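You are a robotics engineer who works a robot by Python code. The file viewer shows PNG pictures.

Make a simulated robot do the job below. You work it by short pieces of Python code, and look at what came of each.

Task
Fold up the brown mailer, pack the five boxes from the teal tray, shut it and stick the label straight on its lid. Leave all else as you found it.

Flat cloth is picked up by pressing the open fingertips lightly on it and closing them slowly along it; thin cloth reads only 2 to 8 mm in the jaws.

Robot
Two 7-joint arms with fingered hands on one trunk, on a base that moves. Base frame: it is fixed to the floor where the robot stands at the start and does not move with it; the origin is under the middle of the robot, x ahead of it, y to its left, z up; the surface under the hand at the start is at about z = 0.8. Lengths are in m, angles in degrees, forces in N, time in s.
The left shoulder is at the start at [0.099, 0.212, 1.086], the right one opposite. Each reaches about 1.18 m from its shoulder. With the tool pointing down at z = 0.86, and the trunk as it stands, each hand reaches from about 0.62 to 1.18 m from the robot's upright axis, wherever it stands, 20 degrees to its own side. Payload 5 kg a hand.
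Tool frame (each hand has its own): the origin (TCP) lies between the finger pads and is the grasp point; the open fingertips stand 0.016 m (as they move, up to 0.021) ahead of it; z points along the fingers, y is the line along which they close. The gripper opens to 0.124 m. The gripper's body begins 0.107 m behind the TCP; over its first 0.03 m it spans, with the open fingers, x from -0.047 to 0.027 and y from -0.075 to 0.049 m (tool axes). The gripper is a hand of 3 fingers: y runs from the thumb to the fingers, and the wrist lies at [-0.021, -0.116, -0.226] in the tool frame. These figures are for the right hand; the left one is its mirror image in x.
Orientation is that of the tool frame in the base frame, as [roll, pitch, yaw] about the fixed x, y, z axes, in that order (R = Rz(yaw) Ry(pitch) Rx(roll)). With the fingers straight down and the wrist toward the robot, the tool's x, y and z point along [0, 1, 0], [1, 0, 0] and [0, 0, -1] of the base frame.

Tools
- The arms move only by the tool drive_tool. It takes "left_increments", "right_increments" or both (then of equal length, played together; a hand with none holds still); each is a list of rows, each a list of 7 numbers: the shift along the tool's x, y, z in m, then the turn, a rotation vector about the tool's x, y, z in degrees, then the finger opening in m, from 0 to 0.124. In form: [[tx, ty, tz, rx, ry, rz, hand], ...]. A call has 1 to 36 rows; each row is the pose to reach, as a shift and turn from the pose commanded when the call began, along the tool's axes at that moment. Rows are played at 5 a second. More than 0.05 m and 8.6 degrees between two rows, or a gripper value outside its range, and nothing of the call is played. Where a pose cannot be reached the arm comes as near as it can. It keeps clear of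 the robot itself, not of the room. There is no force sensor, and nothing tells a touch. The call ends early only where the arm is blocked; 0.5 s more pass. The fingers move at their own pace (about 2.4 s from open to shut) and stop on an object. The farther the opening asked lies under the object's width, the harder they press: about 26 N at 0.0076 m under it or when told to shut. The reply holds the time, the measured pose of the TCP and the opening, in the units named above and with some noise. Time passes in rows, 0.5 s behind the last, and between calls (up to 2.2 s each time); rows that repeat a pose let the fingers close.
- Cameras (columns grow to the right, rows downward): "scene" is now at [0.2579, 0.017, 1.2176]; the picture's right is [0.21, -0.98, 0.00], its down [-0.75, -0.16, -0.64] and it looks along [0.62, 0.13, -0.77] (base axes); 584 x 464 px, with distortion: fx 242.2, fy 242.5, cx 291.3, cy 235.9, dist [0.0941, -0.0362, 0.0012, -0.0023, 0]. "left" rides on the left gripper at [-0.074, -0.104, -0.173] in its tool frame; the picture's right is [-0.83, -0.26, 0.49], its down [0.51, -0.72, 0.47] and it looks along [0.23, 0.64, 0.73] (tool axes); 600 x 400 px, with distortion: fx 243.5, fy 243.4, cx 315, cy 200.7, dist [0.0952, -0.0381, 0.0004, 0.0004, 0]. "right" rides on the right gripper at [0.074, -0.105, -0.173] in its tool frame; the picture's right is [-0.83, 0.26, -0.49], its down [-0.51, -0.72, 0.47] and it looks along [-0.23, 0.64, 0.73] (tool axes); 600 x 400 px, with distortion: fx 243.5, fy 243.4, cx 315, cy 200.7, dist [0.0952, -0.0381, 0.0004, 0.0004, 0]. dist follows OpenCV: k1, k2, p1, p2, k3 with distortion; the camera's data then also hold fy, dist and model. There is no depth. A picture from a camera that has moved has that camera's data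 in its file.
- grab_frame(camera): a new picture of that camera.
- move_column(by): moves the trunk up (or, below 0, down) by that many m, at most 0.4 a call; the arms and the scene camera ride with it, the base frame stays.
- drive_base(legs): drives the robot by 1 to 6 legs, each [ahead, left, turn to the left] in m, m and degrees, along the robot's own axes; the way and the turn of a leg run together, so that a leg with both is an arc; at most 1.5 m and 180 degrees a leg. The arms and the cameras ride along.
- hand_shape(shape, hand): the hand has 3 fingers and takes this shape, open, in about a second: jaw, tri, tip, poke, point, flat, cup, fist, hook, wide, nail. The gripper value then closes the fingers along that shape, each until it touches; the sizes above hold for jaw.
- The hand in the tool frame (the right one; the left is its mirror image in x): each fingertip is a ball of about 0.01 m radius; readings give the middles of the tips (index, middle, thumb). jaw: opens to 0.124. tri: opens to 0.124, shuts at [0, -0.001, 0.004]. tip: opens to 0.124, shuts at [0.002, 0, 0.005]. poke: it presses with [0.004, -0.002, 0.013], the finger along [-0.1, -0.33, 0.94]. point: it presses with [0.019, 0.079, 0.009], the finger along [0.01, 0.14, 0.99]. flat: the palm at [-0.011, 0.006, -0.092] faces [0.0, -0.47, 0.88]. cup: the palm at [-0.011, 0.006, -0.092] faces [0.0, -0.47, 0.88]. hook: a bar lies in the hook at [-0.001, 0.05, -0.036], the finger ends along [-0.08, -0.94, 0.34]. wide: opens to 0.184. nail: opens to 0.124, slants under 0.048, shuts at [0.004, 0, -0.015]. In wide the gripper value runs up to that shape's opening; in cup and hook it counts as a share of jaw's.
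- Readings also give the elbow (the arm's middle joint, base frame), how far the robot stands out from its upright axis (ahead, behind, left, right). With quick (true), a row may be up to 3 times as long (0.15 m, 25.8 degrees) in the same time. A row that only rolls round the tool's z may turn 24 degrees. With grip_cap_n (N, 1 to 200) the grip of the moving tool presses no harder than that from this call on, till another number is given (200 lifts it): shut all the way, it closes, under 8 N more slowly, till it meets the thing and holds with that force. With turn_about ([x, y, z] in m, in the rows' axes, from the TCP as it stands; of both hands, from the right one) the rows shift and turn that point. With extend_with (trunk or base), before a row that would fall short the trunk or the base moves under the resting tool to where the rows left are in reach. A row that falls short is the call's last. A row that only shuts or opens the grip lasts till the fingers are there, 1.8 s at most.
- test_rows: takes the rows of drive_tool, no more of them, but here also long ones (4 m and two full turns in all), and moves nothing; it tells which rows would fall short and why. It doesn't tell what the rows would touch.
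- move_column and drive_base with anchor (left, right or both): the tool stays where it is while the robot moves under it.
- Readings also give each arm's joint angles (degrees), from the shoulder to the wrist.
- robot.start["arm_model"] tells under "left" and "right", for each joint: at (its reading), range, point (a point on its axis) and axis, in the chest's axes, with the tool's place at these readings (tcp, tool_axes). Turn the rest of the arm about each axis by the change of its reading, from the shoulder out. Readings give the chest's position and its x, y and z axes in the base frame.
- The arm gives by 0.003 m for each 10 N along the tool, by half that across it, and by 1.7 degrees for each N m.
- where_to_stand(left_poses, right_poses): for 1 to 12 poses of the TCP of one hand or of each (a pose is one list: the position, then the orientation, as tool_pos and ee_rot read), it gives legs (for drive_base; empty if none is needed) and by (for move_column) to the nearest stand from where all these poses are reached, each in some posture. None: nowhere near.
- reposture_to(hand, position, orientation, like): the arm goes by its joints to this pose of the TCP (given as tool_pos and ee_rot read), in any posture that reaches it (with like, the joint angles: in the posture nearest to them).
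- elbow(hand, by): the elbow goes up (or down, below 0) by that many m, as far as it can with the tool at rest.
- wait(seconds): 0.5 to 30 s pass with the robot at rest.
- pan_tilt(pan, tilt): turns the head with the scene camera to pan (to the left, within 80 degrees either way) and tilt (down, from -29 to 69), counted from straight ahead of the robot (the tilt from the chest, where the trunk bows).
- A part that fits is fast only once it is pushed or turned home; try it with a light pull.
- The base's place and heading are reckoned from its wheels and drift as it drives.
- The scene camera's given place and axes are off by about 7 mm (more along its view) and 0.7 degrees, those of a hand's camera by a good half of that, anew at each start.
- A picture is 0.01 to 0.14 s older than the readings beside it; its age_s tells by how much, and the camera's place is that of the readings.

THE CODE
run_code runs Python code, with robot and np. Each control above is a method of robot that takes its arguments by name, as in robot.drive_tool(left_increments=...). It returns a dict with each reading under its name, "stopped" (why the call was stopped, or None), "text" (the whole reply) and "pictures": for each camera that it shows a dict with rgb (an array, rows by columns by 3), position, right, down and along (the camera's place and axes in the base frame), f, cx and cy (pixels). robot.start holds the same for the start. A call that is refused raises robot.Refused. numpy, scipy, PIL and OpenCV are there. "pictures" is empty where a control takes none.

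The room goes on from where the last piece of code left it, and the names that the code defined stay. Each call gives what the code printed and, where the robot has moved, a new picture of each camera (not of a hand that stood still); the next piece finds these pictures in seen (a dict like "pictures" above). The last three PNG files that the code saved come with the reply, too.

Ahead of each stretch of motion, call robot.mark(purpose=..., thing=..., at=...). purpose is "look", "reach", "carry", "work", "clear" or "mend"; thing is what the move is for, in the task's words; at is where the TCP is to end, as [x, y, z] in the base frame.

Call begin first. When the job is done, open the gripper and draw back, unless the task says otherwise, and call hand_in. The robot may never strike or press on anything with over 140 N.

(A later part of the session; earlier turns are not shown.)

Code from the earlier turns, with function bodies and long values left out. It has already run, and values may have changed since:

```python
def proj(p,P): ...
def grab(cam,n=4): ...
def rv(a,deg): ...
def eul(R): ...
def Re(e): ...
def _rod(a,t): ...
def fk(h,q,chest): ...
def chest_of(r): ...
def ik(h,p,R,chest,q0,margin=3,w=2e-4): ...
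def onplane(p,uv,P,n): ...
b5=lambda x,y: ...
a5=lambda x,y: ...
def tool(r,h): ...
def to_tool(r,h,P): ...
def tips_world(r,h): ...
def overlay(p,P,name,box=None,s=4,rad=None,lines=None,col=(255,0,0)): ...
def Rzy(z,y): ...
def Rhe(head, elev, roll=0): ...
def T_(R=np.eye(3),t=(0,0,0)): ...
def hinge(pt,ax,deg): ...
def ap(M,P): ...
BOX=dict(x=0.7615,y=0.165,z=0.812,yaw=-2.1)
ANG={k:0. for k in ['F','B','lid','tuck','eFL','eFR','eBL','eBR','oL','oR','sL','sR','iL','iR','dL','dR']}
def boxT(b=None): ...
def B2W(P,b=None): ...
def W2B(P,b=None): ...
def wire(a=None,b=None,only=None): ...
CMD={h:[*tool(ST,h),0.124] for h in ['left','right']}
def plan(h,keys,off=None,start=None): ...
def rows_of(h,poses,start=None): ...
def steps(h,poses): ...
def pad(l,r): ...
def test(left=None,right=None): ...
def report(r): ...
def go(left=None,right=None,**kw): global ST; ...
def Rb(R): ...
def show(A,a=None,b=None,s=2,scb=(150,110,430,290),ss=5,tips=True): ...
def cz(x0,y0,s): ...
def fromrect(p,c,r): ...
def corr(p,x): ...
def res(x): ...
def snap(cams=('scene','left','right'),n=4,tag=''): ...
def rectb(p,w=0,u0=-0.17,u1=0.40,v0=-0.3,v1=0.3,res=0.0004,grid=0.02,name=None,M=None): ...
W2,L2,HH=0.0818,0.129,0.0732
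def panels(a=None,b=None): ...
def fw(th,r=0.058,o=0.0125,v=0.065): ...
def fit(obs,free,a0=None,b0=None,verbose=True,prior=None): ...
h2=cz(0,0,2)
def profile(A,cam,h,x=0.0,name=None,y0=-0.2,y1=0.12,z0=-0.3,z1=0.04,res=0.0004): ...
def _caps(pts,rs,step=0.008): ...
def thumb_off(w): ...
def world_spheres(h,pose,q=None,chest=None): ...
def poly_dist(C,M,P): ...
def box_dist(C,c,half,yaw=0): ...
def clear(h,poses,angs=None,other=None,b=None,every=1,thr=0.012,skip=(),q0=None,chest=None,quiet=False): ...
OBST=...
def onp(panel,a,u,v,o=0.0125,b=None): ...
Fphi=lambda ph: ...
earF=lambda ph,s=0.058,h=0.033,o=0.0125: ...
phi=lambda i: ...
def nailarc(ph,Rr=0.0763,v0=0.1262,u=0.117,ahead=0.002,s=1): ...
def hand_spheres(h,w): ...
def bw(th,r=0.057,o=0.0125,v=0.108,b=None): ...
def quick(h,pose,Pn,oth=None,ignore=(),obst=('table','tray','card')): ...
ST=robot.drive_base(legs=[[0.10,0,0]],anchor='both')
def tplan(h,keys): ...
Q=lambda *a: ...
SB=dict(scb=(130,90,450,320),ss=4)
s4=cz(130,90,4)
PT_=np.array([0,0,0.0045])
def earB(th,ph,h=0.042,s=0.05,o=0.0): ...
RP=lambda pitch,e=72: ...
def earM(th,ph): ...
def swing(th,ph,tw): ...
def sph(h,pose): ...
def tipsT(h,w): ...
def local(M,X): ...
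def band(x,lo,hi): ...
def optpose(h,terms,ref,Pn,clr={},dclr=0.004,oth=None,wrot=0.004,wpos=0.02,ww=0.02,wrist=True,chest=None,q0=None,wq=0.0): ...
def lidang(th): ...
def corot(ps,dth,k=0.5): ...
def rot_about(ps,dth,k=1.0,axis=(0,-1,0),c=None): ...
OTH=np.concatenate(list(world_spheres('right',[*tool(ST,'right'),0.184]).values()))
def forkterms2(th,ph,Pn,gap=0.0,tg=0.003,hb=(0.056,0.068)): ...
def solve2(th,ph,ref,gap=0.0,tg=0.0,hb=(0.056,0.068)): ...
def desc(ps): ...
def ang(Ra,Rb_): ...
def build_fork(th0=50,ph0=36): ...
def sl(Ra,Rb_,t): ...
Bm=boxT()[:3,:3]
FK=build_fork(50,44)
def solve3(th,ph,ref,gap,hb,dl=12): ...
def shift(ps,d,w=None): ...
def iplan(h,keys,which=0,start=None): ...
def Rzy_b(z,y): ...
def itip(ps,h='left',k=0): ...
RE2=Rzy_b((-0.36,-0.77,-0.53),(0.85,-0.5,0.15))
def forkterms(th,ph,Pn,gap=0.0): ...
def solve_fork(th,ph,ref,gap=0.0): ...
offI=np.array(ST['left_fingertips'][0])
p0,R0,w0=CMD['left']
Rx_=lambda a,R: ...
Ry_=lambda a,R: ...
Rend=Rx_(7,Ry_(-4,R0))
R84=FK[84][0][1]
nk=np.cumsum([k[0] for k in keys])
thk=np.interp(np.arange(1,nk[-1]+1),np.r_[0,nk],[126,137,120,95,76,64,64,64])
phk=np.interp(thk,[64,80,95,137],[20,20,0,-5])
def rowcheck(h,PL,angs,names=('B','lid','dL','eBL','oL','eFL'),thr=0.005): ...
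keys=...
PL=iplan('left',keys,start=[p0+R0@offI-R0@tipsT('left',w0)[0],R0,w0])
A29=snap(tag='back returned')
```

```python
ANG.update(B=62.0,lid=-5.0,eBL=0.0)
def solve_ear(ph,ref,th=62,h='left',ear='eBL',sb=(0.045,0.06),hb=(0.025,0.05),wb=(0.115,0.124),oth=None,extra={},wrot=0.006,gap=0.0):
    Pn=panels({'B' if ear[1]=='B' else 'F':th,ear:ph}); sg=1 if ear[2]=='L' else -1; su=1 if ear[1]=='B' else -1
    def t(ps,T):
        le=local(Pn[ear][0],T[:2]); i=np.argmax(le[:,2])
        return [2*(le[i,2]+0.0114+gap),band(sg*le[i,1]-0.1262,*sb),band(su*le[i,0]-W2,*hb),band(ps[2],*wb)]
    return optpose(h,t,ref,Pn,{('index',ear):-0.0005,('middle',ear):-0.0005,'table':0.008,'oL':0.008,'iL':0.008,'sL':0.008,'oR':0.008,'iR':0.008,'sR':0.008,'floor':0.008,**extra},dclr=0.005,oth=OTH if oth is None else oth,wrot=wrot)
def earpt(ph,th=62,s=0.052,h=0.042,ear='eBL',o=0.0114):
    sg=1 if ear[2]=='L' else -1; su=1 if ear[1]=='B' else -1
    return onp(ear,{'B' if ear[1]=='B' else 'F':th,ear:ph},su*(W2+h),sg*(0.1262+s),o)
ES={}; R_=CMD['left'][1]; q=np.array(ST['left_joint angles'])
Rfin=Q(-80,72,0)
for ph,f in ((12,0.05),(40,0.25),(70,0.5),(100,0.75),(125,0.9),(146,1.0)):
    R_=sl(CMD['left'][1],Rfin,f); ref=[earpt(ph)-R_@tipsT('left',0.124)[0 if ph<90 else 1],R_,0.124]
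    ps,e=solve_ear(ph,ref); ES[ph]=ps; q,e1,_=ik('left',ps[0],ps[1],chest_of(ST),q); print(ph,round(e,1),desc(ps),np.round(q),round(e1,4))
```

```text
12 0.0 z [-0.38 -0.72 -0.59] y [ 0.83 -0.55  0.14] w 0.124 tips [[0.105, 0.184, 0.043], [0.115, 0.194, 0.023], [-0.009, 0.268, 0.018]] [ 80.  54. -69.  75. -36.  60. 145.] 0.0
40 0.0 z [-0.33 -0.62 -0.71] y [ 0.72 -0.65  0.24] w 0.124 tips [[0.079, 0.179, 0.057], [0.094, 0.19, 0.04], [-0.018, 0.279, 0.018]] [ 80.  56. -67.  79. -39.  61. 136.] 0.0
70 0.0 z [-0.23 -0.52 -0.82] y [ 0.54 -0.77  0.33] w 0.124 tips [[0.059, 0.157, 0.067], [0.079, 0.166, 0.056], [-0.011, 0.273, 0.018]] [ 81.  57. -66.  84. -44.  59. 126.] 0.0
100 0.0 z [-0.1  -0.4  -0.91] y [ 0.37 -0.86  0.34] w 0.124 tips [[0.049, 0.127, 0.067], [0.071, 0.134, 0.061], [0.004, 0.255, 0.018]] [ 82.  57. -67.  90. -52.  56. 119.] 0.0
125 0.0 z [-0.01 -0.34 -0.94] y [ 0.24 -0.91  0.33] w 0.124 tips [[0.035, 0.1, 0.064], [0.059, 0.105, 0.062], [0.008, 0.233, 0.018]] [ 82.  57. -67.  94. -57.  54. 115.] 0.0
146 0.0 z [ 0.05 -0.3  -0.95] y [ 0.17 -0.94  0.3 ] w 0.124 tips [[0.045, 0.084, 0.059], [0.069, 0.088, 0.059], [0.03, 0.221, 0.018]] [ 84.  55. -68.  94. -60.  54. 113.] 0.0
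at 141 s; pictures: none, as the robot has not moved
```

```python
Rfin=Q(-84,80,0); ES={}
for ph,f,hb in ((10,0.05,(0.035,0.05)),(40,0.25,(0.03,0.045)),(70,0.5,(0.025,0.04)),(100,0.75,(0.02,0.032)),(128,0.9,(0.018,0.028)),(152,1.0,(0.018,0.028))):
    R_=sl(CMD['left'][1],Rfin,f); ref=[earpt(ph,h=hb[1])-R_@tipsT('left',0.124)[0 if ph<90 else 1],R_,0.124]
    ps,e=solve_ear(ph,ref,hb=hb,sb=(0.046,0.056)); ES[ph]=ps; print(ph,round(e,1),desc(ps))
K=lambda n,ps,d=(0,0,0):(n,itip(ps)+Bm@np.array(d,float),ps[1],ps[2])
Rn=Q(-88,81)
keys=[K(2,[ES[10][0],CMD['left'][1],0.124],(0.016,-0.03,0.002)),K(2,ES[10]),K(3,ES[40]),K(3,ES[70]),K(3,ES[100]),K(3,ES[128]),K(3,ES[152]),K(3,ES[128]),(3,itip(ES[100])+Bm@[-0.002,0.004,0.002],Rfin,0.124),(3,B2W([0.035,0.18,0.062]),Rn,0.124),(3,B2W([0.0,0.215,0.06]),Rn,0.124)]
PL=iplan('left',keys); print(steps('left',PL))
nk=np.cumsum([k[0] for k in keys]); phk=np.interp(np.arange(1,nk[-1]+1),np.r_[0,nk],[0,0,10,40,70,100,128,152,128,100,85,85])
rowcheck('left',PL,lambda i:dict(eBL=phk[i]))
q=clear('left',PL,lambda i:dict(eBL=phk[i]),thr=0.012,skip=('B','lid','dL','eBL','oL','eFL','sL','iL'))
```

```text
10 0.0 z [-0.39 -0.71 -0.59] y [ 0.82 -0.56  0.13] w 0.124 tips [[0.107, 0.182, 0.042], [0.117, 0.193, 0.022], [-0.006, 0.268, 0.018]]
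40 0.0 z [-0.37 -0.58 -0.72] y [ 0.7  -0.69  0.2 ] w 0.124 tips [[0.079, 0.176, 0.051], [0.094, 0.187, 0.035], [-0.015, 0.28, 0.018]]
70 0.0 z [-0.28 -0.44 -0.85] y [ 0.51 -0.82  0.26] w 0.124 tips [[0.058, 0.156, 0.057], [0.077, 0.165, 0.046], [-0.008, 0.278, 0.018]]
100 0.0 z [-0.14 -0.3  -0.94] y [ 0.32 -0.91  0.25] w 0.124 tips [[0.046, 0.128, 0.053], [0.069, 0.134, 0.047], [0.008, 0.262, 0.018]]
128 0.0 z [-0.05 -0.23 -0.97] y [ 0.18 -0.96  0.21] w 0.124 tips [[0.029, 0.099, 0.048], [0.053, 0.103, 0.046], [0.011, 0.239, 0.02]]
152 0.0 z [ 0.02 -0.17 -0.99] y [ 0.1  -0.98  0.17] w 0.124 tips [[0.04, 0.082, 0.04], [0.064, 0.085, 0.04], [0.033, 0.224, 0.018]]
(np.float64(0.022263602146399847), np.float64(6.086780367409363))
0 {'eBL': 0} th [0.012 0.216 0.017] ix [0.125 0.138 0.049] {'in-eBL': 3}
1 {'eBL': 0} th [0.009 0.235 0.016] ix [0.124 0.155 0.049] {'in-eBL': 2}
2 {'eBL': 5} th [0.003 0.255 0.017] ix [0.117 0.173 0.045] {'in-eBL': 2}
3 {'eBL': 10} th [-0.006  0.268  0.018] ix [0.107 0.182 0.042] {'in-eBL': 0}
4 {'eBL': 20} th [-0.012  0.271  0.02 ] ix [0.098 0.181 0.044] {'in-eBL': 1}
5 {'eBL': 30} th [-0.014  0.276  0.019] ix [0.088 0.179 0.048] {'in-eBL': 0}
6 {'eBL': 40} th [-0.015  0.28   0.018] ix [0.079 0.176 0.051] {'in-eBL': 1}
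7 {'eBL': 50} th [-0.014  0.282  0.018] ix [0.071 0.172 0.054] {'in-eBL': 1}
8 {'eBL': 60} th [-0.012  0.281  0.018] ix [0.064 0.164 0.056] {'in-eBL': 1}
9 {'eBL': 70} th [-0.008  0.278  0.018] ix [0.058 0.156 0.057] {'in-eBL': 1}
10 {'eBL': 80} th [-0.002  0.274  0.018] ix [0.053 0.147 0.056] {'in-eBL': 1}
11 {'eBL': 90} th [0.004 0.269 0.018] ix [0.05  0.138 0.055] {'in-eBL': 1}
12 {'eBL': 100} th [0.008 0.262 0.018] ix [0.046 0.128 0.053] {'in-eBL': 1, 'mi-eBL': 2}
13 {'eBL': 109} th [0.009 0.254 0.019] ix [0.039 0.118 0.052] {'in-eBL': 2, 'mi-eBL': -2}
14 {'eBL': 119} th [0.008 0.246 0.019] ix [0.032 0.108 0.05 ] {'mi-eBL': -2}
15 {'eBL': 128} th [0.011 0.239 0.02 ] ix [0.029 0.099 0.048] {'mi-eBL': 0}
16 {'eBL': 136} th [0.019 0.233 0.019] ix [0.032 0.092 0.045] {'mi-eBL': -2}
17 {'eBL': 144} th [0.029 0.227 0.019] ix [0.037 0.085 0.042] {'mi-eBL': -3}
18 {'eBL': 152} th [0.033 0.224 0.018] ix [0.04  0.082 0.04 ] {'mi-eBL': 0}
19 {'eBL': 144} th [0.028 0.227 0.018] ix [0.037 0.085 0.041] {'mi-eBL': -4}
20 {'eBL': 136} th [0.017 0.232 0.018] ix [0.032 0.091 0.045] {'mi-eBL': -2}
21 {'eBL': 128} th [0.011 0.239 0.02 ] ix [0.029 0.099 0.048] {'mi-eBL': 0}
22 {'eBL': 119} th [0.017 0.248 0.023] ix [0.033 0.108 0.051] {'mi-eBL': -2}
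23 {'eBL': 109} th [0.03  0.261 0.028] ix [0.04  0.119 0.053] {'in-eBL': 3, 'mi-eBL': -2}
24 {'eBL': 100} th [0.038 0.274 0.033] ix [0.044 0.132 0.055] {'mi-eBL': 1}
25 {'eBL': 95} th [0.04  0.289 0.037] ix [0.042 0.147 0.058] {}
26 {'eBL': 90} th [0.041 0.306 0.041] ix [0.039 0.164 0.061] {}
27 {'eBL': 85} th [0.039 0.322 0.042] ix [0.035 0.18  0.062] {}
28 {'eBL': 85} th [0.031 0.336 0.042] ix [0.028 0.193 0.062] {}
29 {'eBL': 85} th [0.019 0.347 0.042] ix [0.015 0.205 0.061] {}
30 {'eBL': 85} th [0.004 0.357 0.04 ] ix [0.    0.215 0.06 ] {}
  thumb-table: min 8.5 mm at row 1 (rows 0..21)
  end q [ 87.  62. -69.  91. -59.  69. 103.] elbow [0.4  0.78 1.11]
at 141 s; pictures: none, as the robot has not moved
```

```python
robot.mark(purpose='work',thing='brown mailer: fold the back-left ear in',at=[float(x) for x in PL[-1][0]])
r=go(left=PL)
A30=snap(tag='ear BL in'); show(A30,dict(B=60,eBL=86,lid=-5),BOX,**SB)
```

```text
left pos [0.776  0.4638 0.8547] err mm [-1.8  0.6 -1.6] rot err [-0.2  0.3  0.3] w 0.116 jaw q [ 86.  62. -67.  91. -60.  69. 104.] elb [0.4  0.78 1.11]
right pos [0.7272 0.1182 0.7946] err mm [-3.4  1.5  9.4] rot err [ 2.1 -0.1  0.5] w 0.1835 wide q [ 66.  43. -56. 118.  55. -59. -28.] elb [ 0.42 -0.36  0.96]
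t 148.2 stopped None
["left joints allow a turn about the tool's z of: [300.0, -50.0]"]
at 149 s; pictures: scene, left, a.png, b.png, c.png
```

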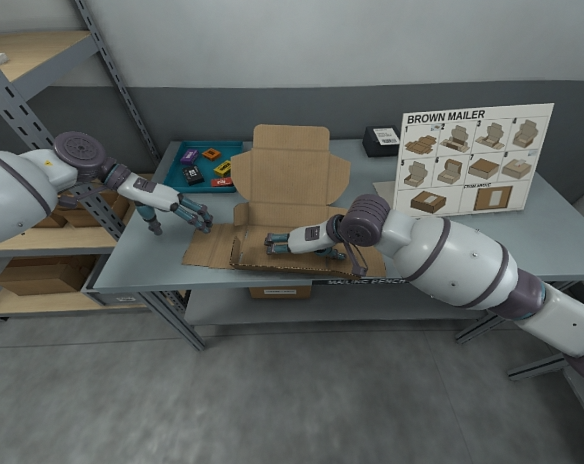

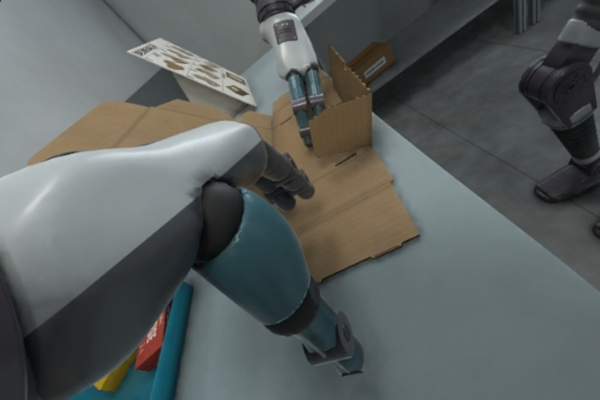

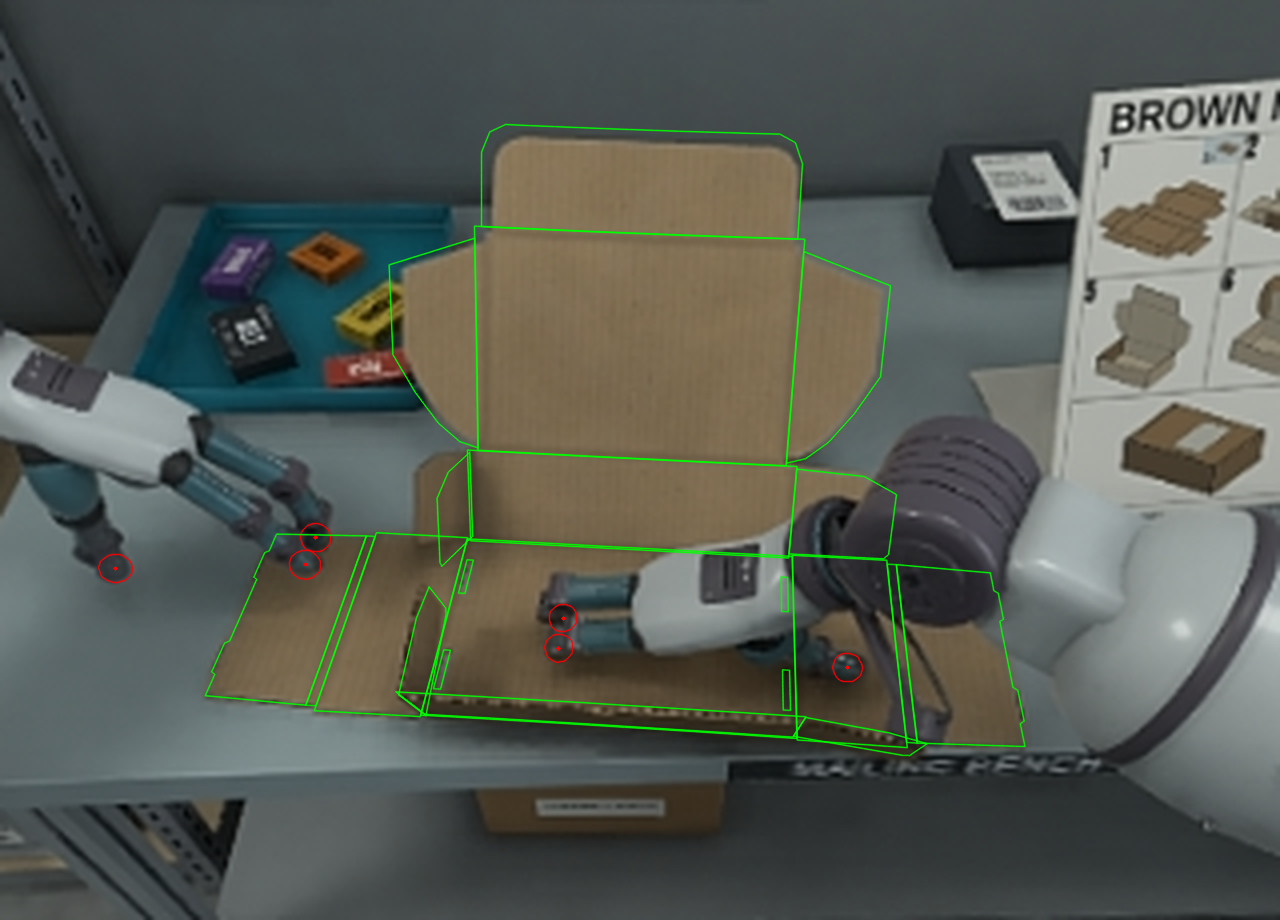

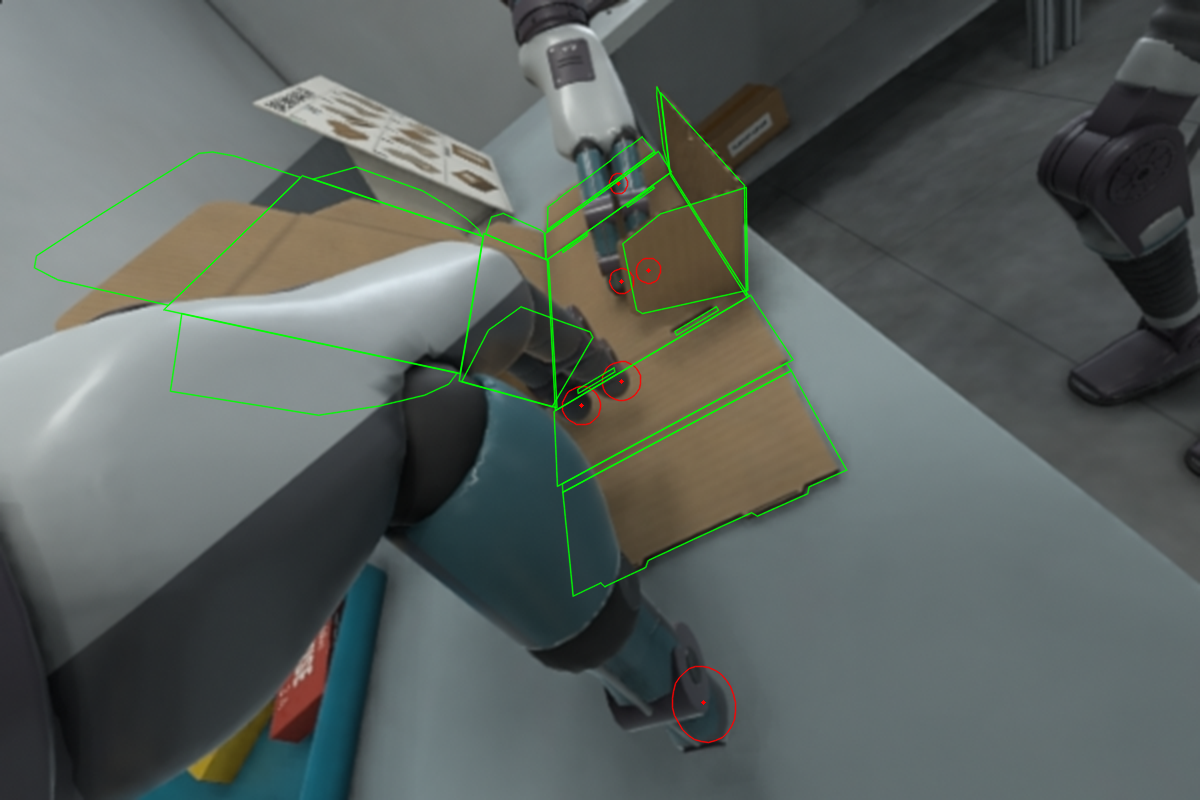

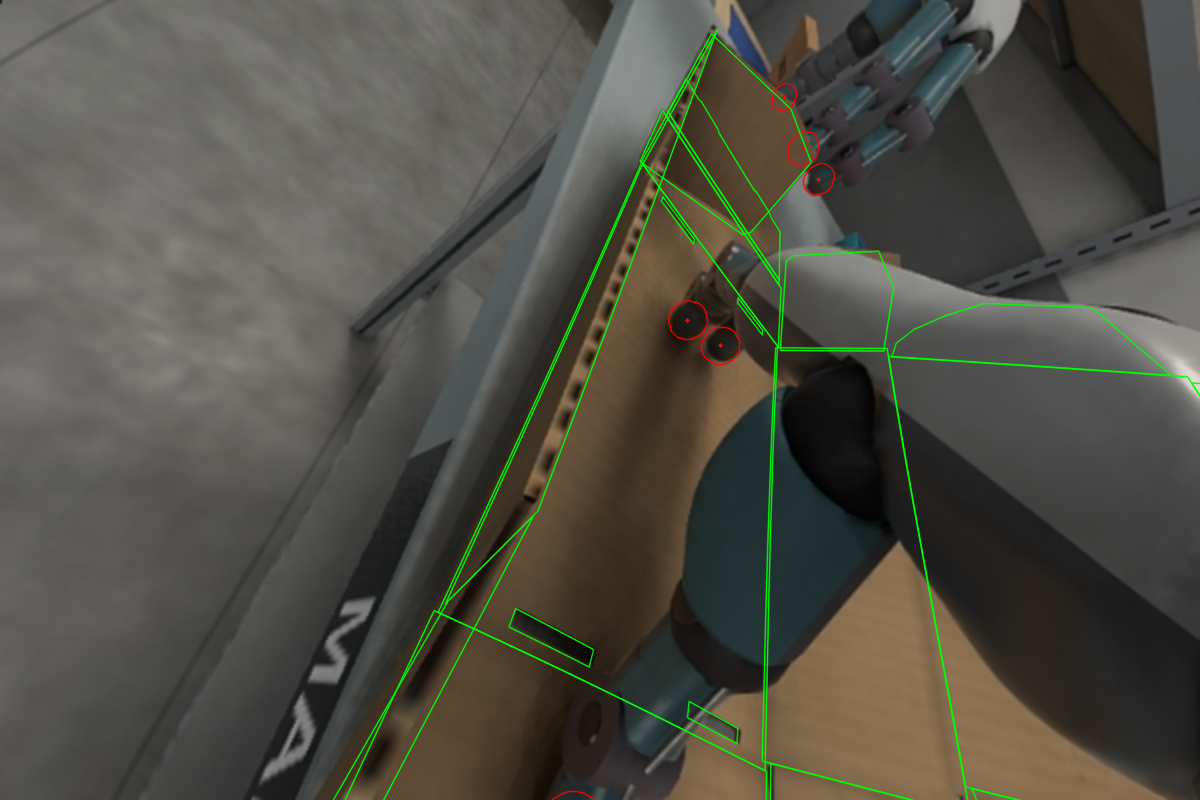

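```python
A=A30
overlay(A['scene'],None,'a.png',(215,190,275,275),14,0.01)
obs=[(A['scene'],'iL',(-.0757,.2793),s4(210,697)),(A['scene'],'lid',(.315,.118),s4(487,234)),(A['scene'],'lid',(.315,-.118),s4(799,243)),(A['scene'],'dL',(.286,.181),s4(404,269)),(A['scene'],'dR',(.286,-.181),s4(882,289)),(A['scene'],'iR',(-.0757,-.2793),s4(1021,747)),
(A['scene'],'tuck',((.381,.09),(.381,-.09)),s4(640,139)),(A['left'],'lid',(.315,-.118),h2(305,214)),(A['left'],'dR',(.286,-.181),h2(355,199)),(A['left'],'B',(.155,-.1262),h2(480,243)),
(A['left'],'iL',(-.0757,.2793),h2(841,467)),(A['left'],'oL',(-.083,.202),h2(787,360)),(A['left'],'floor',(-.0433,.1225),h2(692,318)),(A['left'],'F',(-.155,.1262),h2(743,187)),(A['left'],'F',(-.155,-.1262),h2(657,90)),(A['left'],'eFL',(-.087,.2025),h2(636,312)),(A['left'],'eFL',(-.137,.2025),h2(621,243)),
(A['scene'],'eBL',(.087,.2025),s4(416,545)),(A['scene'],'eBL',(.137,.2025),s4(415,476))]
a,b=fit(obs,['x','y','yaw','F','B','lid','eBL','eFL'],dict(ANG,B=50,eBL=65),BOX)
overlay(A['scene'],None,'b.png',(215,190,275,275),14,0.01,lines=wire(a,b))
```

```text
{'x': (np.float64(0.7496), np.float64(0.8)), 'y': (np.float64(0.1762), np.float64(0.8)), 'yaw': (np.float64(-4.6847), np.float64(0.2)), 'F': (np.float64(68.4), np.float64(0.9)), 'B': (np.float64(50.9), np.float64(1.3)), 'lid': (np.float64(-5.2), np.float64(1.9)), 'eBL': (np.float64(70.3), np.float64(1.9)), 'eFL': (np.float64(91.6), np.float64(2.3))}
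res [1.  0.7 0.8 0.5 0.7 1.6 1.  0.7 0.5 0.2 0.5 1.3 1.4 1.2 1.7 0.7 0.1 0.1 0.2]
at 149 s; pictures: a.png, b.png
```

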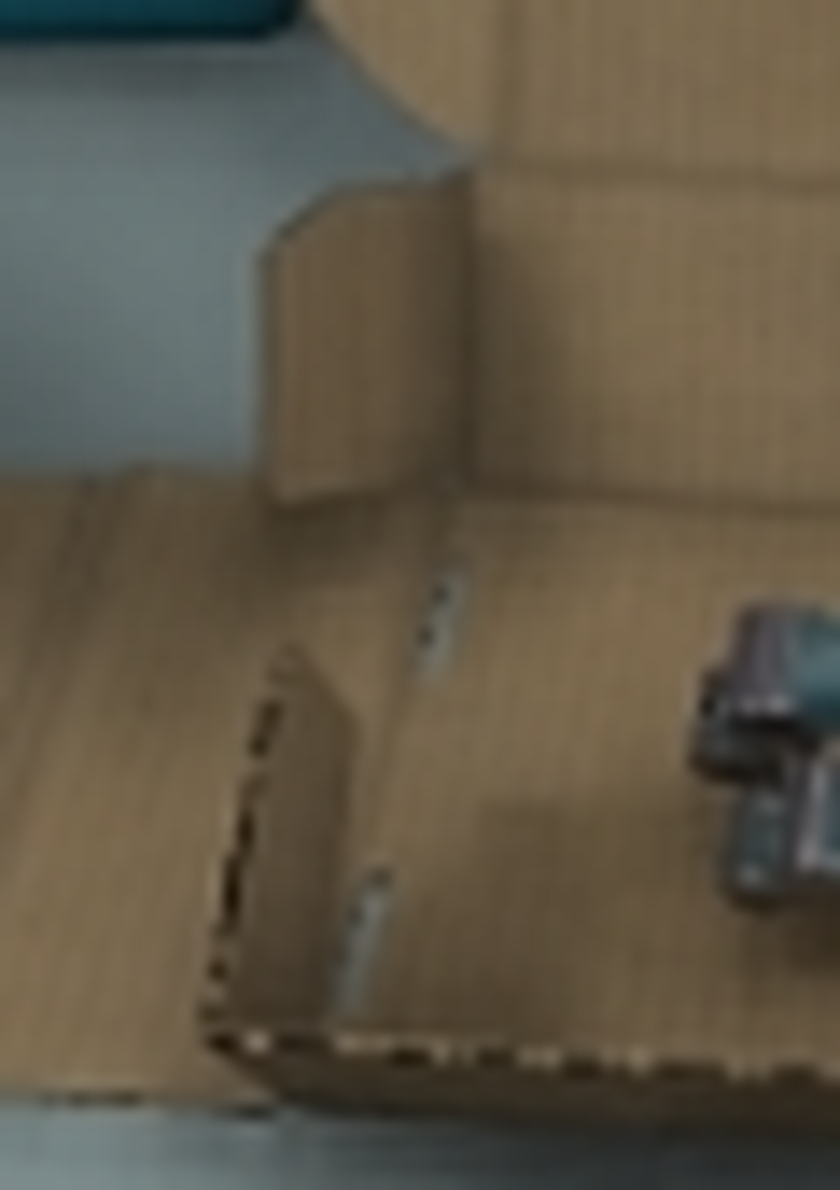

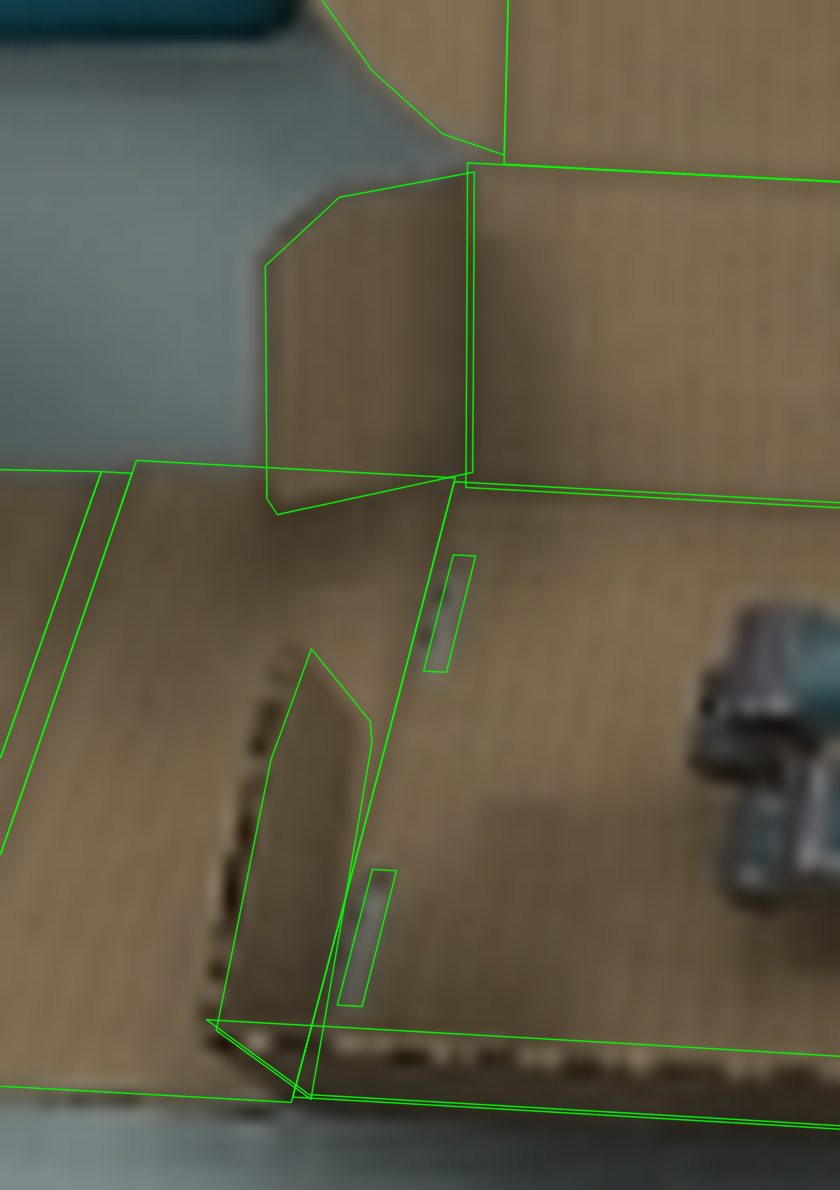

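```python
BOX.update(x=0.749,y=0.177,yaw=-4.7); ANG.update(F=68.4,B=51.0,lid=-5.0,eBL=70.0,eFL=91.0); Bm=boxT()[:3,:3]
from PIL import Image,ImageDraw
def drawsph(pic,Sp,fn,box=None,s=2,parts=('thumb','index','middle')):
    im=Image.fromarray(np.clip(pic['rgb'],0,255).astype(np.uint8)); box=box or (0,0,im.size[0],im.size[1])
    im=im.crop(box).resize(((box[2]-box[0])*s,(box[3]-box[1])*s),Image.BICUBIC); d=ImageDraw.Draw(im)
    col=dict(thumb='red',index='yellow',middle='cyan',palm='white',cam='magenta')
    for k in parts:
        for c in Sp[k]:
            uv=proj(pic,c[None,:3])[0]; z=(c[:3]-np.array(pic['position']))@np.array(pic['along']); r=c[3]*pic['f']/z*s
            x,y=(uv[0]+.5-box[0])*s,(uv[1]+.5-box[1])*s; d.ellipse([x-r,y-r,x+r,y+r],outline=col[k])
    im.save(fn)
Sp=sph('right',[*tool(A30['st'],'right'),0.184])
drawsph(A30['scene'],Sp,'a.png',(255,205,385,285),10,parts=('thumb','index','middle','palm','cam'))
drawsph(A30['right'],Sp,'b.png',None,2)
drawsph(A29['left'],sph('right',[*tool(A29['st'],'right'),0.184]),'c.png',(390,120,600,320),5)
```

```text
at 149 s; pictures: a.png, b.png, c.png
```

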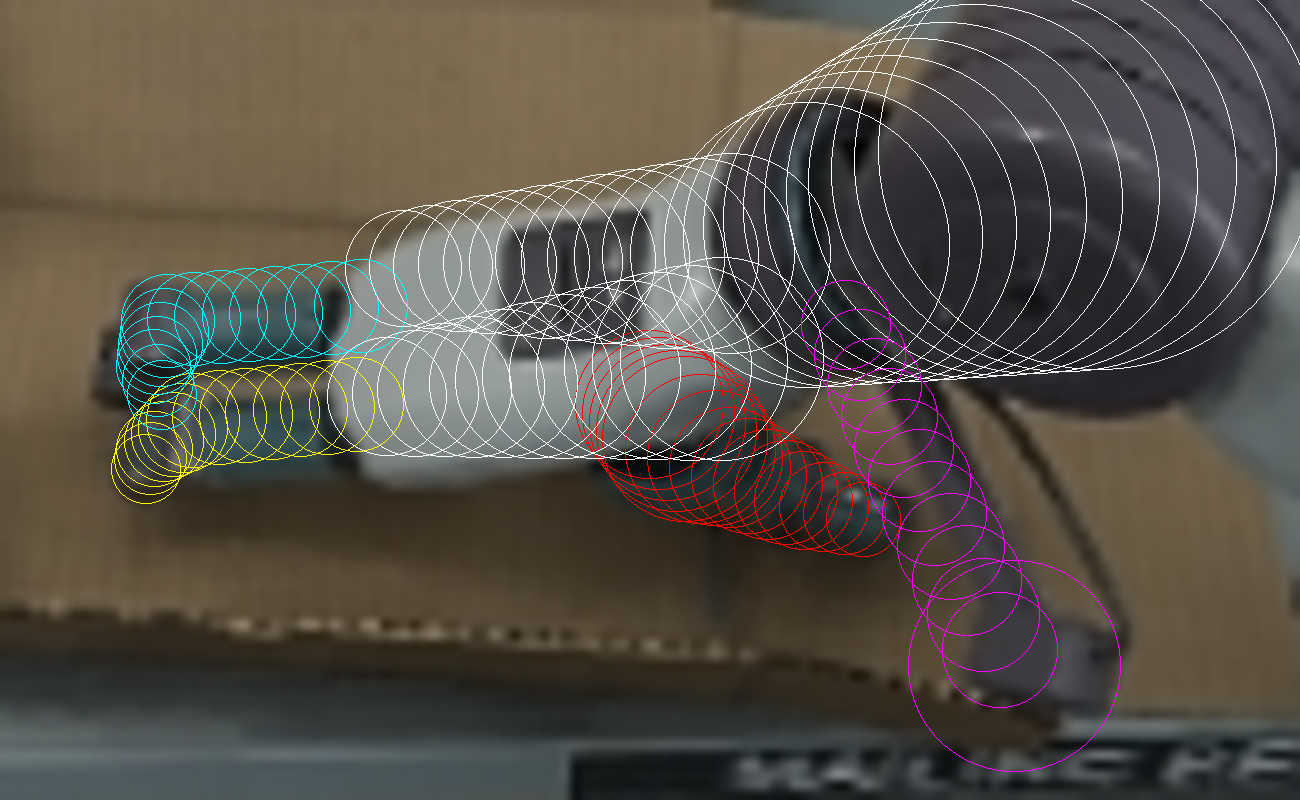

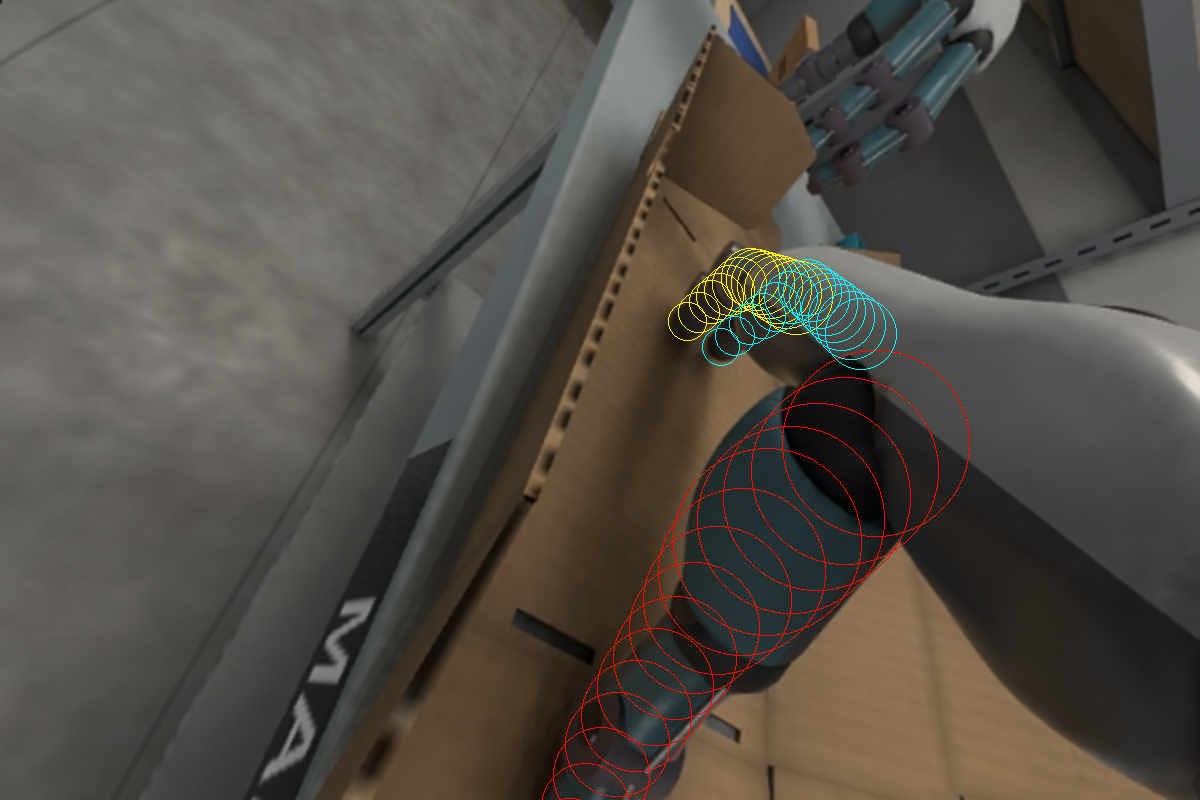

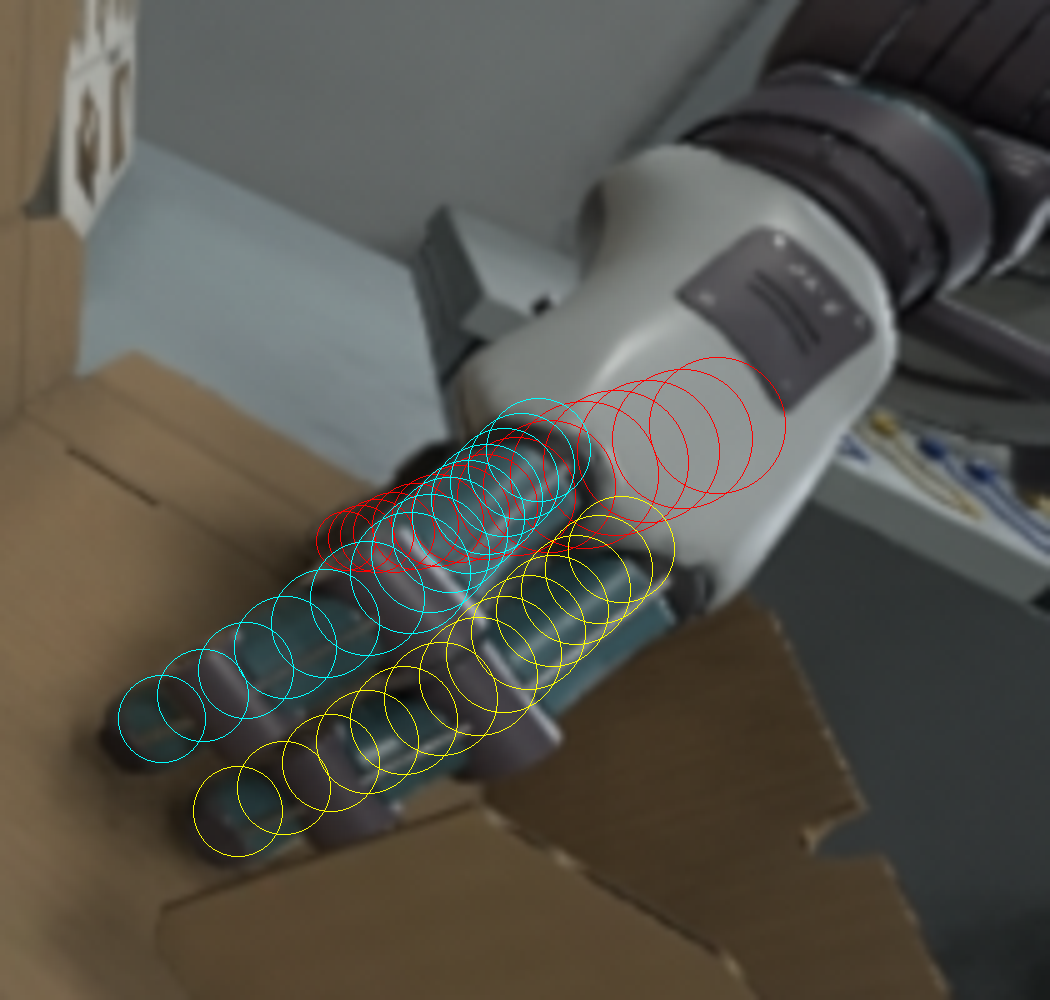

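```python
def descR(ps,h='right'):
    Rl=boxT()[:3,:3].T@ps[1]; return 'z %s y %s w %.3f tips %s'%(Rl[:,2].round(2),Rl[:,1].round(2),ps[2],W2B(tipsT(h,ps[2])@ps[1].T+ps[0]).round(3).tolist())
def dists(h,ps,a,names,thr=0.008):
    Pn=panels(a); Sp=sph(h,ps); dd={(k,n):(poly_dist(Sp[k][:,:3],*Pn[n])-Sp[k][:,3]).min() for k in Sp for n in names}
    for k in Sp:
        for n in ('table','card','tray'): dd[(k,n)]=(OBST[n](Sp[k][:,:3])-Sp[k][:,3]).min()
    return {k[0][:2]+'-'+k[1]:round(d*1e3) for k,d in dd.items() if d<thr}
def Rskew(el,sk,yw,s=1):
    # s=1: right hand pointing left (+v); jaw axis ~ +u; sk>0 puts the thumb further in
    y=np.array([np.cos(np.radians(sk)),-s*np.sin(np.radians(sk)),0])*np.sqrt(1-yw**2)+[0,0,yw]
    hz=s*np.cross([0,0,1],y); hz/=np.linalg.norm(hz); dn=s*np.cross(hz,y); dn*=-np.sign(dn[2])
    z=hz*np.cos(np.radians(el))+dn*np.sin(np.radians(el)); return boxT()[:3,:3]@np.c_[np.cross(y,z),y,z]
NR=('B','lid','dR','eBR','oR','eFR','F','floor')
for el in (30,38,46):
  for sk in (4,9):
    R_=Rskew(el,sk,0.17); ps=[B2W([-0.037,-0.113+0.143*np.sin(np.radians(sk)),0.0105])-R_@thumb_off(0.124),R_,0.124]
    q,e1,_=ik('right',ps[0],ps[1],chest_of(ST),ST['right_joint angles'])
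    print(el,sk,descR(ps),np.round(q),round(e1,3),W2B(ps[0]+R_@[-0.021,-0.116,-0.226]).round(3))
    for ph in (30,45,60): print('    ',ph,dists('right',ps,dict(B=75,eBR=ph),NR))
```

```text
30 4 z [ 0.15  0.86 -0.49] y [ 0.98 -0.07  0.17] w 0.124 tips [[0.104, -0.106, 0.041], [0.106, -0.118, 0.02], [-0.037, -0.103, 0.011]] [ 35.  44. -29. 115.  41. -22.  64.] 0.0 [-0.111 -0.306  0.097]
     30 {'in-B': -10, 'in-eBR': -12, 'mi-B': 7, 'mi-eBR': -2, 'th-floor': 0, 'pa-eBR': 7, 'th-table': 3}
     45 {'in-B': -10, 'in-eBR': -12, 'mi-B': 7, 'mi-eBR': 7, 'th-floor': 0, 'th-table': 3}
     60 {'in-B': -10, 'in-eBR': -12, 'mi-B': 7, 'mi-eBR': 7, 'th-floor': 0, 'th-table': 3}
30 9 z [ 0.22  0.84 -0.49] y [ 0.97 -0.15  0.17] w 0.124 tips [[0.103, -0.106, 0.041], [0.104, -0.118, 0.02], [-0.037, -0.091, 0.011]] [ 28.  34. -20. 117.  36. -30.  60.] 0.0 [-0.128 -0.287  0.097]
     30 {'in-B': -11, 'in-eBR': -9, 'mi-B': 5, 'mi-eBR': -9, 'th-floor': 0, 'pa-eBR': 8, 'th-table': 3}
     45 {'in-B': -11, 'in-eBR': -14, 'mi-B': 5, 'mi-eBR': 5, 'th-floor': 0, 'pa-eBR': 8, 'th-table': 3}
     60 {'in-B': -11, 'in-eBR': -11, 'mi-B': 5, 'mi-eBR': 5, 'th-floor': 0, 'th-table': 3}
38 4 z [ 0.16  0.78 -0.61] y [ 0.98 -0.07  0.17] w 0.124 tips [[0.104, -0.105, 0.04], [0.106, -0.121, 0.021], [-0.037, -0.103, 0.011]] [ 36.  43. -29. 118.  33. -32.  68.] 0.0 [-0.115 -0.291  0.125]
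     30 {'in-B': -10, 'in-lid': 6, 'in-dR': 7, 'in-eBR': -10, 'mi-B': 7, 'mi-eBR': -3, 'th-floor': 0, 'pa-eBR': 6, 'th-table': 3}
     45 {'in-B': -10, 'in-lid': 6, 'in-dR': 7, 'in-eBR': -14, 'mi-B': 7, 'mi-eBR': 7, 'th-floor': 0, 'th-table': 3}
     60 {'in-B': -10, 'in-lid': 6, 'in-dR': 7, 'in-eBR': -12, 'mi-B': 7, 'mi-eBR': 7, 'th-floor': 0, 'th-table': 3}
38 9 z [ 0.23  0.76 -0.61] y [ 0.97 -0.15  0.17] w 0.124 tips [[0.103, -0.105, 0.04], [0.104, -0.121, 0.021], [-0.037, -0.091, 0.011]] [ 34.  40. -28. 120.  22. -36.  76.] 0.0 [-0.131 -0.271  0.125]
     30 {'in-B': -11, 'in-lid': 6, 'in-eBR': -8, 'mi-B': 4, 'mi-eBR': -10, 'th-floor': 0, 'th-table': 3}
     45 {'in-B': -11, 'in-lid': 6, 'in-eBR': -10, 'mi-B': 4, 'mi-eBR': 4, 'th-floor': 0, 'th-table': 3}
     60 {'in-B': -11, 'in-lid': 6, 'in-eBR': -13, 'mi-B': 4, 'mi-eBR': 4, 'th-floor': 0, 'th-table': 3}
46 4 z [ 0.17  0.68 -0.71] y [ 0.98 -0.07  0.17] w 0.124 tips [[0.104, -0.105, 0.039], [0.106, -0.122, 0.022], [-0.037, -0.103, 0.011]] [ 41.  45. -34. 121.  25. -41.  74.] 0.0 [-0.118 -0.271  0.15 ]
     30 {'in-B': -10, 'in-lid': 3, 'in-dR': 4, 'in-eBR': -8, 'mi-B': 6, 'mi-eBR': -4, 'th-floor': 0, 'th-table': 3}
     45 {'in-B': -10, 'in-lid': 3, 'in-dR': 4, 'in-eBR': -9, 'mi-B': 6, 'mi-eBR': 6, 'th-floor': 0, 'th-table': 3}
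     60 {'in-B': -10, 'in-lid': 3, 'in-dR': 4, 'in-eBR': -13, 'mi-B': 6, 'mi-eBR': 6, 'th-floor': 0, 'th-table': 3}
46 9 z [ 0.23  0.67 -0.71] y [ 0.97 -0.15  0.17] w 0.124 tips [[0.103, -0.105, 0.039], [0.103, -0.122, 0.022], [-0.037, -0.091, 0.011]] [ 40.  43. -35. 122.  16. -45.  82.] 0.0 [-0.132 -0.251  0.15 ]
     30 {'in-B': -11, 'in-lid': 4, 'in-dR': 6, 'in-eBR': -6, 'mi-B': 3, 'mi-eBR': -9, 'th-floor': 0, 'th-table': 3}
     45 {'in-B': -11, 'in-lid': 4, 'in-dR': 6, 'in-eBR': -6, 'mi-B': 3, 'mi-eBR': 2, 'th-floor': 0, 'th-table': 3}
     60 {'in-B': -11, 'in-lid': 4, 'in-dR': 6, 'in-eBR': -11, 'mi-B': 3, 'mi-eBR': 3, 'th-floor': 0, 'th-table': 3}
at 149 s; pictures: none, as the robot has not moved
```

```python
from scipy.optimize import brentq
def gapB(ps,th,h='right',parts=('index','middle')):
    M,P=panels(dict(B=th))['B']; Sp=sph(h,ps); C=np.concatenate([Sp[k] for k in parts]); l=local(M,C[:,:3])
    m=(np.abs(l[:,1])<0.1262+C[:,3])&(l[:,0]<0.156); ex=np.maximum(0,np.abs(l[m,1])-0.1276)
    return (-l[m,2]-0.0014-np.sqrt(np.maximum(0,C[m,3]**2-ex**2))).min()
def corner(th,el,sk,yw,w,wt,vi=-0.110,gap=0.0):
    R_=Rskew(el,sk,yw); T=tipsT('right',w)@(Bm.T@R_).T
    mk=lambda u:[B2W([u,vi-(T[0,1]-T[2,1]),wt])-R_@thumb_off(w),R_,w]
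    return mk(brentq(lambda u:gapB(mk(u),th)-gap,-0.08,0.08))
for args,ph in [((51,30,-8,0.13,0.10,0.02),30),((51,30,-16,0.13,0.10,0.02),20),((63,34,0,0.15,0.10,0.016),30),((75,38,9,0.19,0.10,0.0105),45),((90,38,9,0.19,0.10,0.0105),45),((90,38,9,0.4,0.10,0.0105),45)]:
    ps=corner(*args); print(args,descR(ps),W2B(ps[0]+ps[1]@[-0.021,-0.116,-0.226]).round(3)); print('     ',dists('right',ps,dict(B=args[0],eBR=ph),NR))
```

```text
Traceback (most recent call last):
  File "code90", line 11, in <module>
    ps=corner(*args); print(args,descR(ps),W2B(ps[0]+ps[1]@[-0.021,-0.116,-0.226]).round(3)); print('     ',dists('right',ps,dict(B=args[0],eBR=ph),NR))
  File "code90", line 9, in corner
    return mk(brentq(lambda u:gapB(mk(u),th)-gap,-0.08,0.08))
              ~~~~~~^^^^^^^^^^^^^^^^^^^^^^^^^^^^^^^^^^^^^^^^
  File "code90", line 9, in <lambda>
    return mk(brentq(lambda u:gapB(mk(u),th)-gap,-0.08,0.08))
                              ~~~~^^^^^^^^^^
  File "code90", line 5, in gapB
    return (-l[m,2]-0.0014-np.sqrt(np.maximum(0,C[m,3]**2-ex**2))).min()
           ~~~~~~~~~~~~~~~~~~~~~~~~~~~~~~~~~~~~~~~~~~~~~~~~~~~~~~~~~~~^^
ValueError: zero-size array to reduction operation minimum which has no identity
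at 149 s; pictures: none, as the robot has not moved
```

```python
def gapB(ps,th,h='right',parts=('index','middle')):
    M,P=panels(dict(B=th))['B']; Sp=sph(h,ps); C=np.concatenate([Sp[k] for k in parts]); l=local(M,C[:,:3])
    m=(np.abs(l[:,1])<0.1276+C[:,3]); ex=np.maximum(0,np.abs(l[m,1])-0.1276)
    return (-l[m,2]-0.0014-np.sqrt(np.maximum(0,C[m,3]**2-ex**2))).min()
for args,ph in [((51,30,-8,0.13,0.10,0.02),30),((51,30,-16,0.13,0.10,0.02),20),((63,34,0,0.15,0.10,0.016),30),((75,38,9,0.19,0.10,0.0105),45),((90,38,9,0.19,0.10,0.0105),45),((90,38,9,0.4,0.10,0.0105),45)]:
    ps=corner(*args); print(args,descR(ps),W2B(ps[0]+ps[1]@[-0.021,-0.116,-0.226]).round(3)); print('     ',dists('right',ps,dict(B=args[0],eBR=ph),NR))
```

```text
(51, 30, -8, 0.13, 0.1, 0.02) z [-0.06  0.87 -0.5 ] y [0.98 0.14 0.13] w 0.100 tips [[0.139, -0.11, 0.042], [0.144, -0.122, 0.021], [0.023, -0.132, 0.02]] [-0.015 -0.348  0.108]
      {'in-B': 3, 'in-lid': 4, 'in-dR': -8, 'in-eBR': 4}
(51, 30, -16, 0.13, 0.1, 0.02) z [-0.18  0.85 -0.5 ] y [0.95 0.27 0.13] w 0.100 tips [[0.137, -0.11, 0.042], [0.143, -0.121, 0.021], [0.025, -0.148, 0.02]] [ 0.017 -0.368  0.108]
      {'in-B': 3, 'in-lid': 3, 'in-dR': -8, 'in-eBR': 3}
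(63, 34, 0, 0.15, 0.1, 0.016) z [ 0.08  0.83 -0.55] y [0.99 0.   0.15] w 0.100 tips [[0.124, -0.11, 0.04], [0.128, -0.124, 0.02], [0.007, -0.116, 0.016]] [-0.065 -0.318  0.117]
      {'in-B': 0, 'in-lid': 6, 'in-dR': -1, 'in-eBR': 0, 'th-floor': 6}
(75, 38, 9, 0.19, 0.1, 0.0105) z [ 0.24  0.76 -0.6 ] y [ 0.97 -0.15  0.19] w 0.100 tips [[0.116, -0.11, 0.039], [0.117, -0.125, 0.02], [0.0, -0.098, 0.01]] [-0.108 -0.277  0.122]
      {'in-B': 1, 'in-dR': 1, 'in-eBR': 1, 'th-floor': 0, 'th-table': 3}
(90, 38, 9, 0.19, 0.1, 0.0105) z [ 0.24  0.76 -0.6 ] y [ 0.97 -0.15  0.19] w 0.100 tips [[0.1, -0.11, 0.039], [0.101, -0.125, 0.02], [-0.016, -0.098, 0.01]] [-0.124 -0.277  0.122]
      {'in-B': 0, 'in-dR': 4, 'in-eBR': 0, 'th-floor': 0, 'th-table': 3}
(90, 38, 9, 0.4, 0.1, 0.0105) z [ 0.37  0.74 -0.56] y [ 0.91 -0.14  0.4 ] w 0.100 tips [[0.104, -0.11, 0.064], [0.11, -0.126, 0.046], [-0.003, -0.1, 0.011]] [-0.133 -0.275  0.102]
      {'in-B': 3, 'in-lid': 5, 'in-dR': -13, 'in-eBR': 4, 'th-floor': 0, 'th-table': 3}
at 149 s; pictures: none, as the robot has not moved
```

```python
RL=Q(-90,89); PL=plan('left',[(5,B2W([-0.004,0.222,0.022]),RL,0.075),(3,B2W([-0.004,0.221,0.0005]),RL,0.075)],off=PT_)
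print(steps('left',PL)); clear('left',PL,thr=0.008,skip=('oL','iL','sL'))
E0=corner(51,30,-12,0.13,0.10,0.019,gap=0.003); E1=corner(63,34,0,0.15,0.10,0.017); E2=corner(75,38,9,0.19,0.10,0.0105)
pr,Rr0,_=CMD['right']; print('turn',ang(Rr0,E0[1]))
PR=plan('right',[(2,pr+Bm@[0.002,-0.002,0.025],Rr0,0.184),(6,B2W([0.02,-0.14,0.085]),sl(Rr0,E0[1],0.28),0.184)])
print(steps('right',PR)); q=clear('right',PR[1:],other=PL[1:],thr=0.012)
st=[PR[-1][0],PR[-1][1],0.124]
PR2=plan('right',[(6,B2W([0.06,-0.225,0.07]),sl(Rr0,E0[1],0.68),0.10),(6,E0[0]+Bm@[0.003,-0.112,0.004],E0[1],0.10)],start=st)
print([round(ang(a[1],b[1]),1) for a,b in zip([st]+PR2,PR2)]); q=clear('right',PR2,other=[PL[-1]],thr=0.015,q0=q)
```

```text
(np.float64(0.02090994428313624), np.float64(2.5721203448341434))
  index-table: min -6.5 mm at row 7 (rows 6..7)
  middle-eBL: min 4.2 mm at row 7 (rows 4..7)
  middle-table: min -6.5 mm at row 7 (rows 6..7)
  thumb-table: min -7.6 mm at row 7 (rows 5..7)
  end q [ 87.  57. -72.  96. -72.  65. 113.] elbow [0.43 0.75 1.09]
turn 101.56919508588368
(np.float64(0.025544571953117916), np.float64(7.840698087762952))
  index-floor: min 10.3 mm at row 0 (rows 0..0)
  end q [ 65.  52. -43. 115.  79. -57. -20.] elbow [ 0.39 -0.41  1.  ]
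[np.float64(7.5), np.float64(7.2), np.float64(7.0), np.float64(6.7), np.float64(6.3), np.float64(6.0), np.float64(5.7), np.float64(5.6), np.float64(5.5), np.float64(5.4), np.float64(5.2), np.float64(5.1)]
  middle-card: min 7.3 mm at row 11 (rows 11..11)
  middle-eBR: min 14.5 mm at row 7 (rows 7..7)
  thumb-iR: min 12.5 mm at row 11 (rows 11..11)
  end q [ 45.  52. -27.  95. 114. -37.  -2.] elbow [ 0.29 -0.42  0.95]
at 149 s; pictures: none, as the robot has not moved
```

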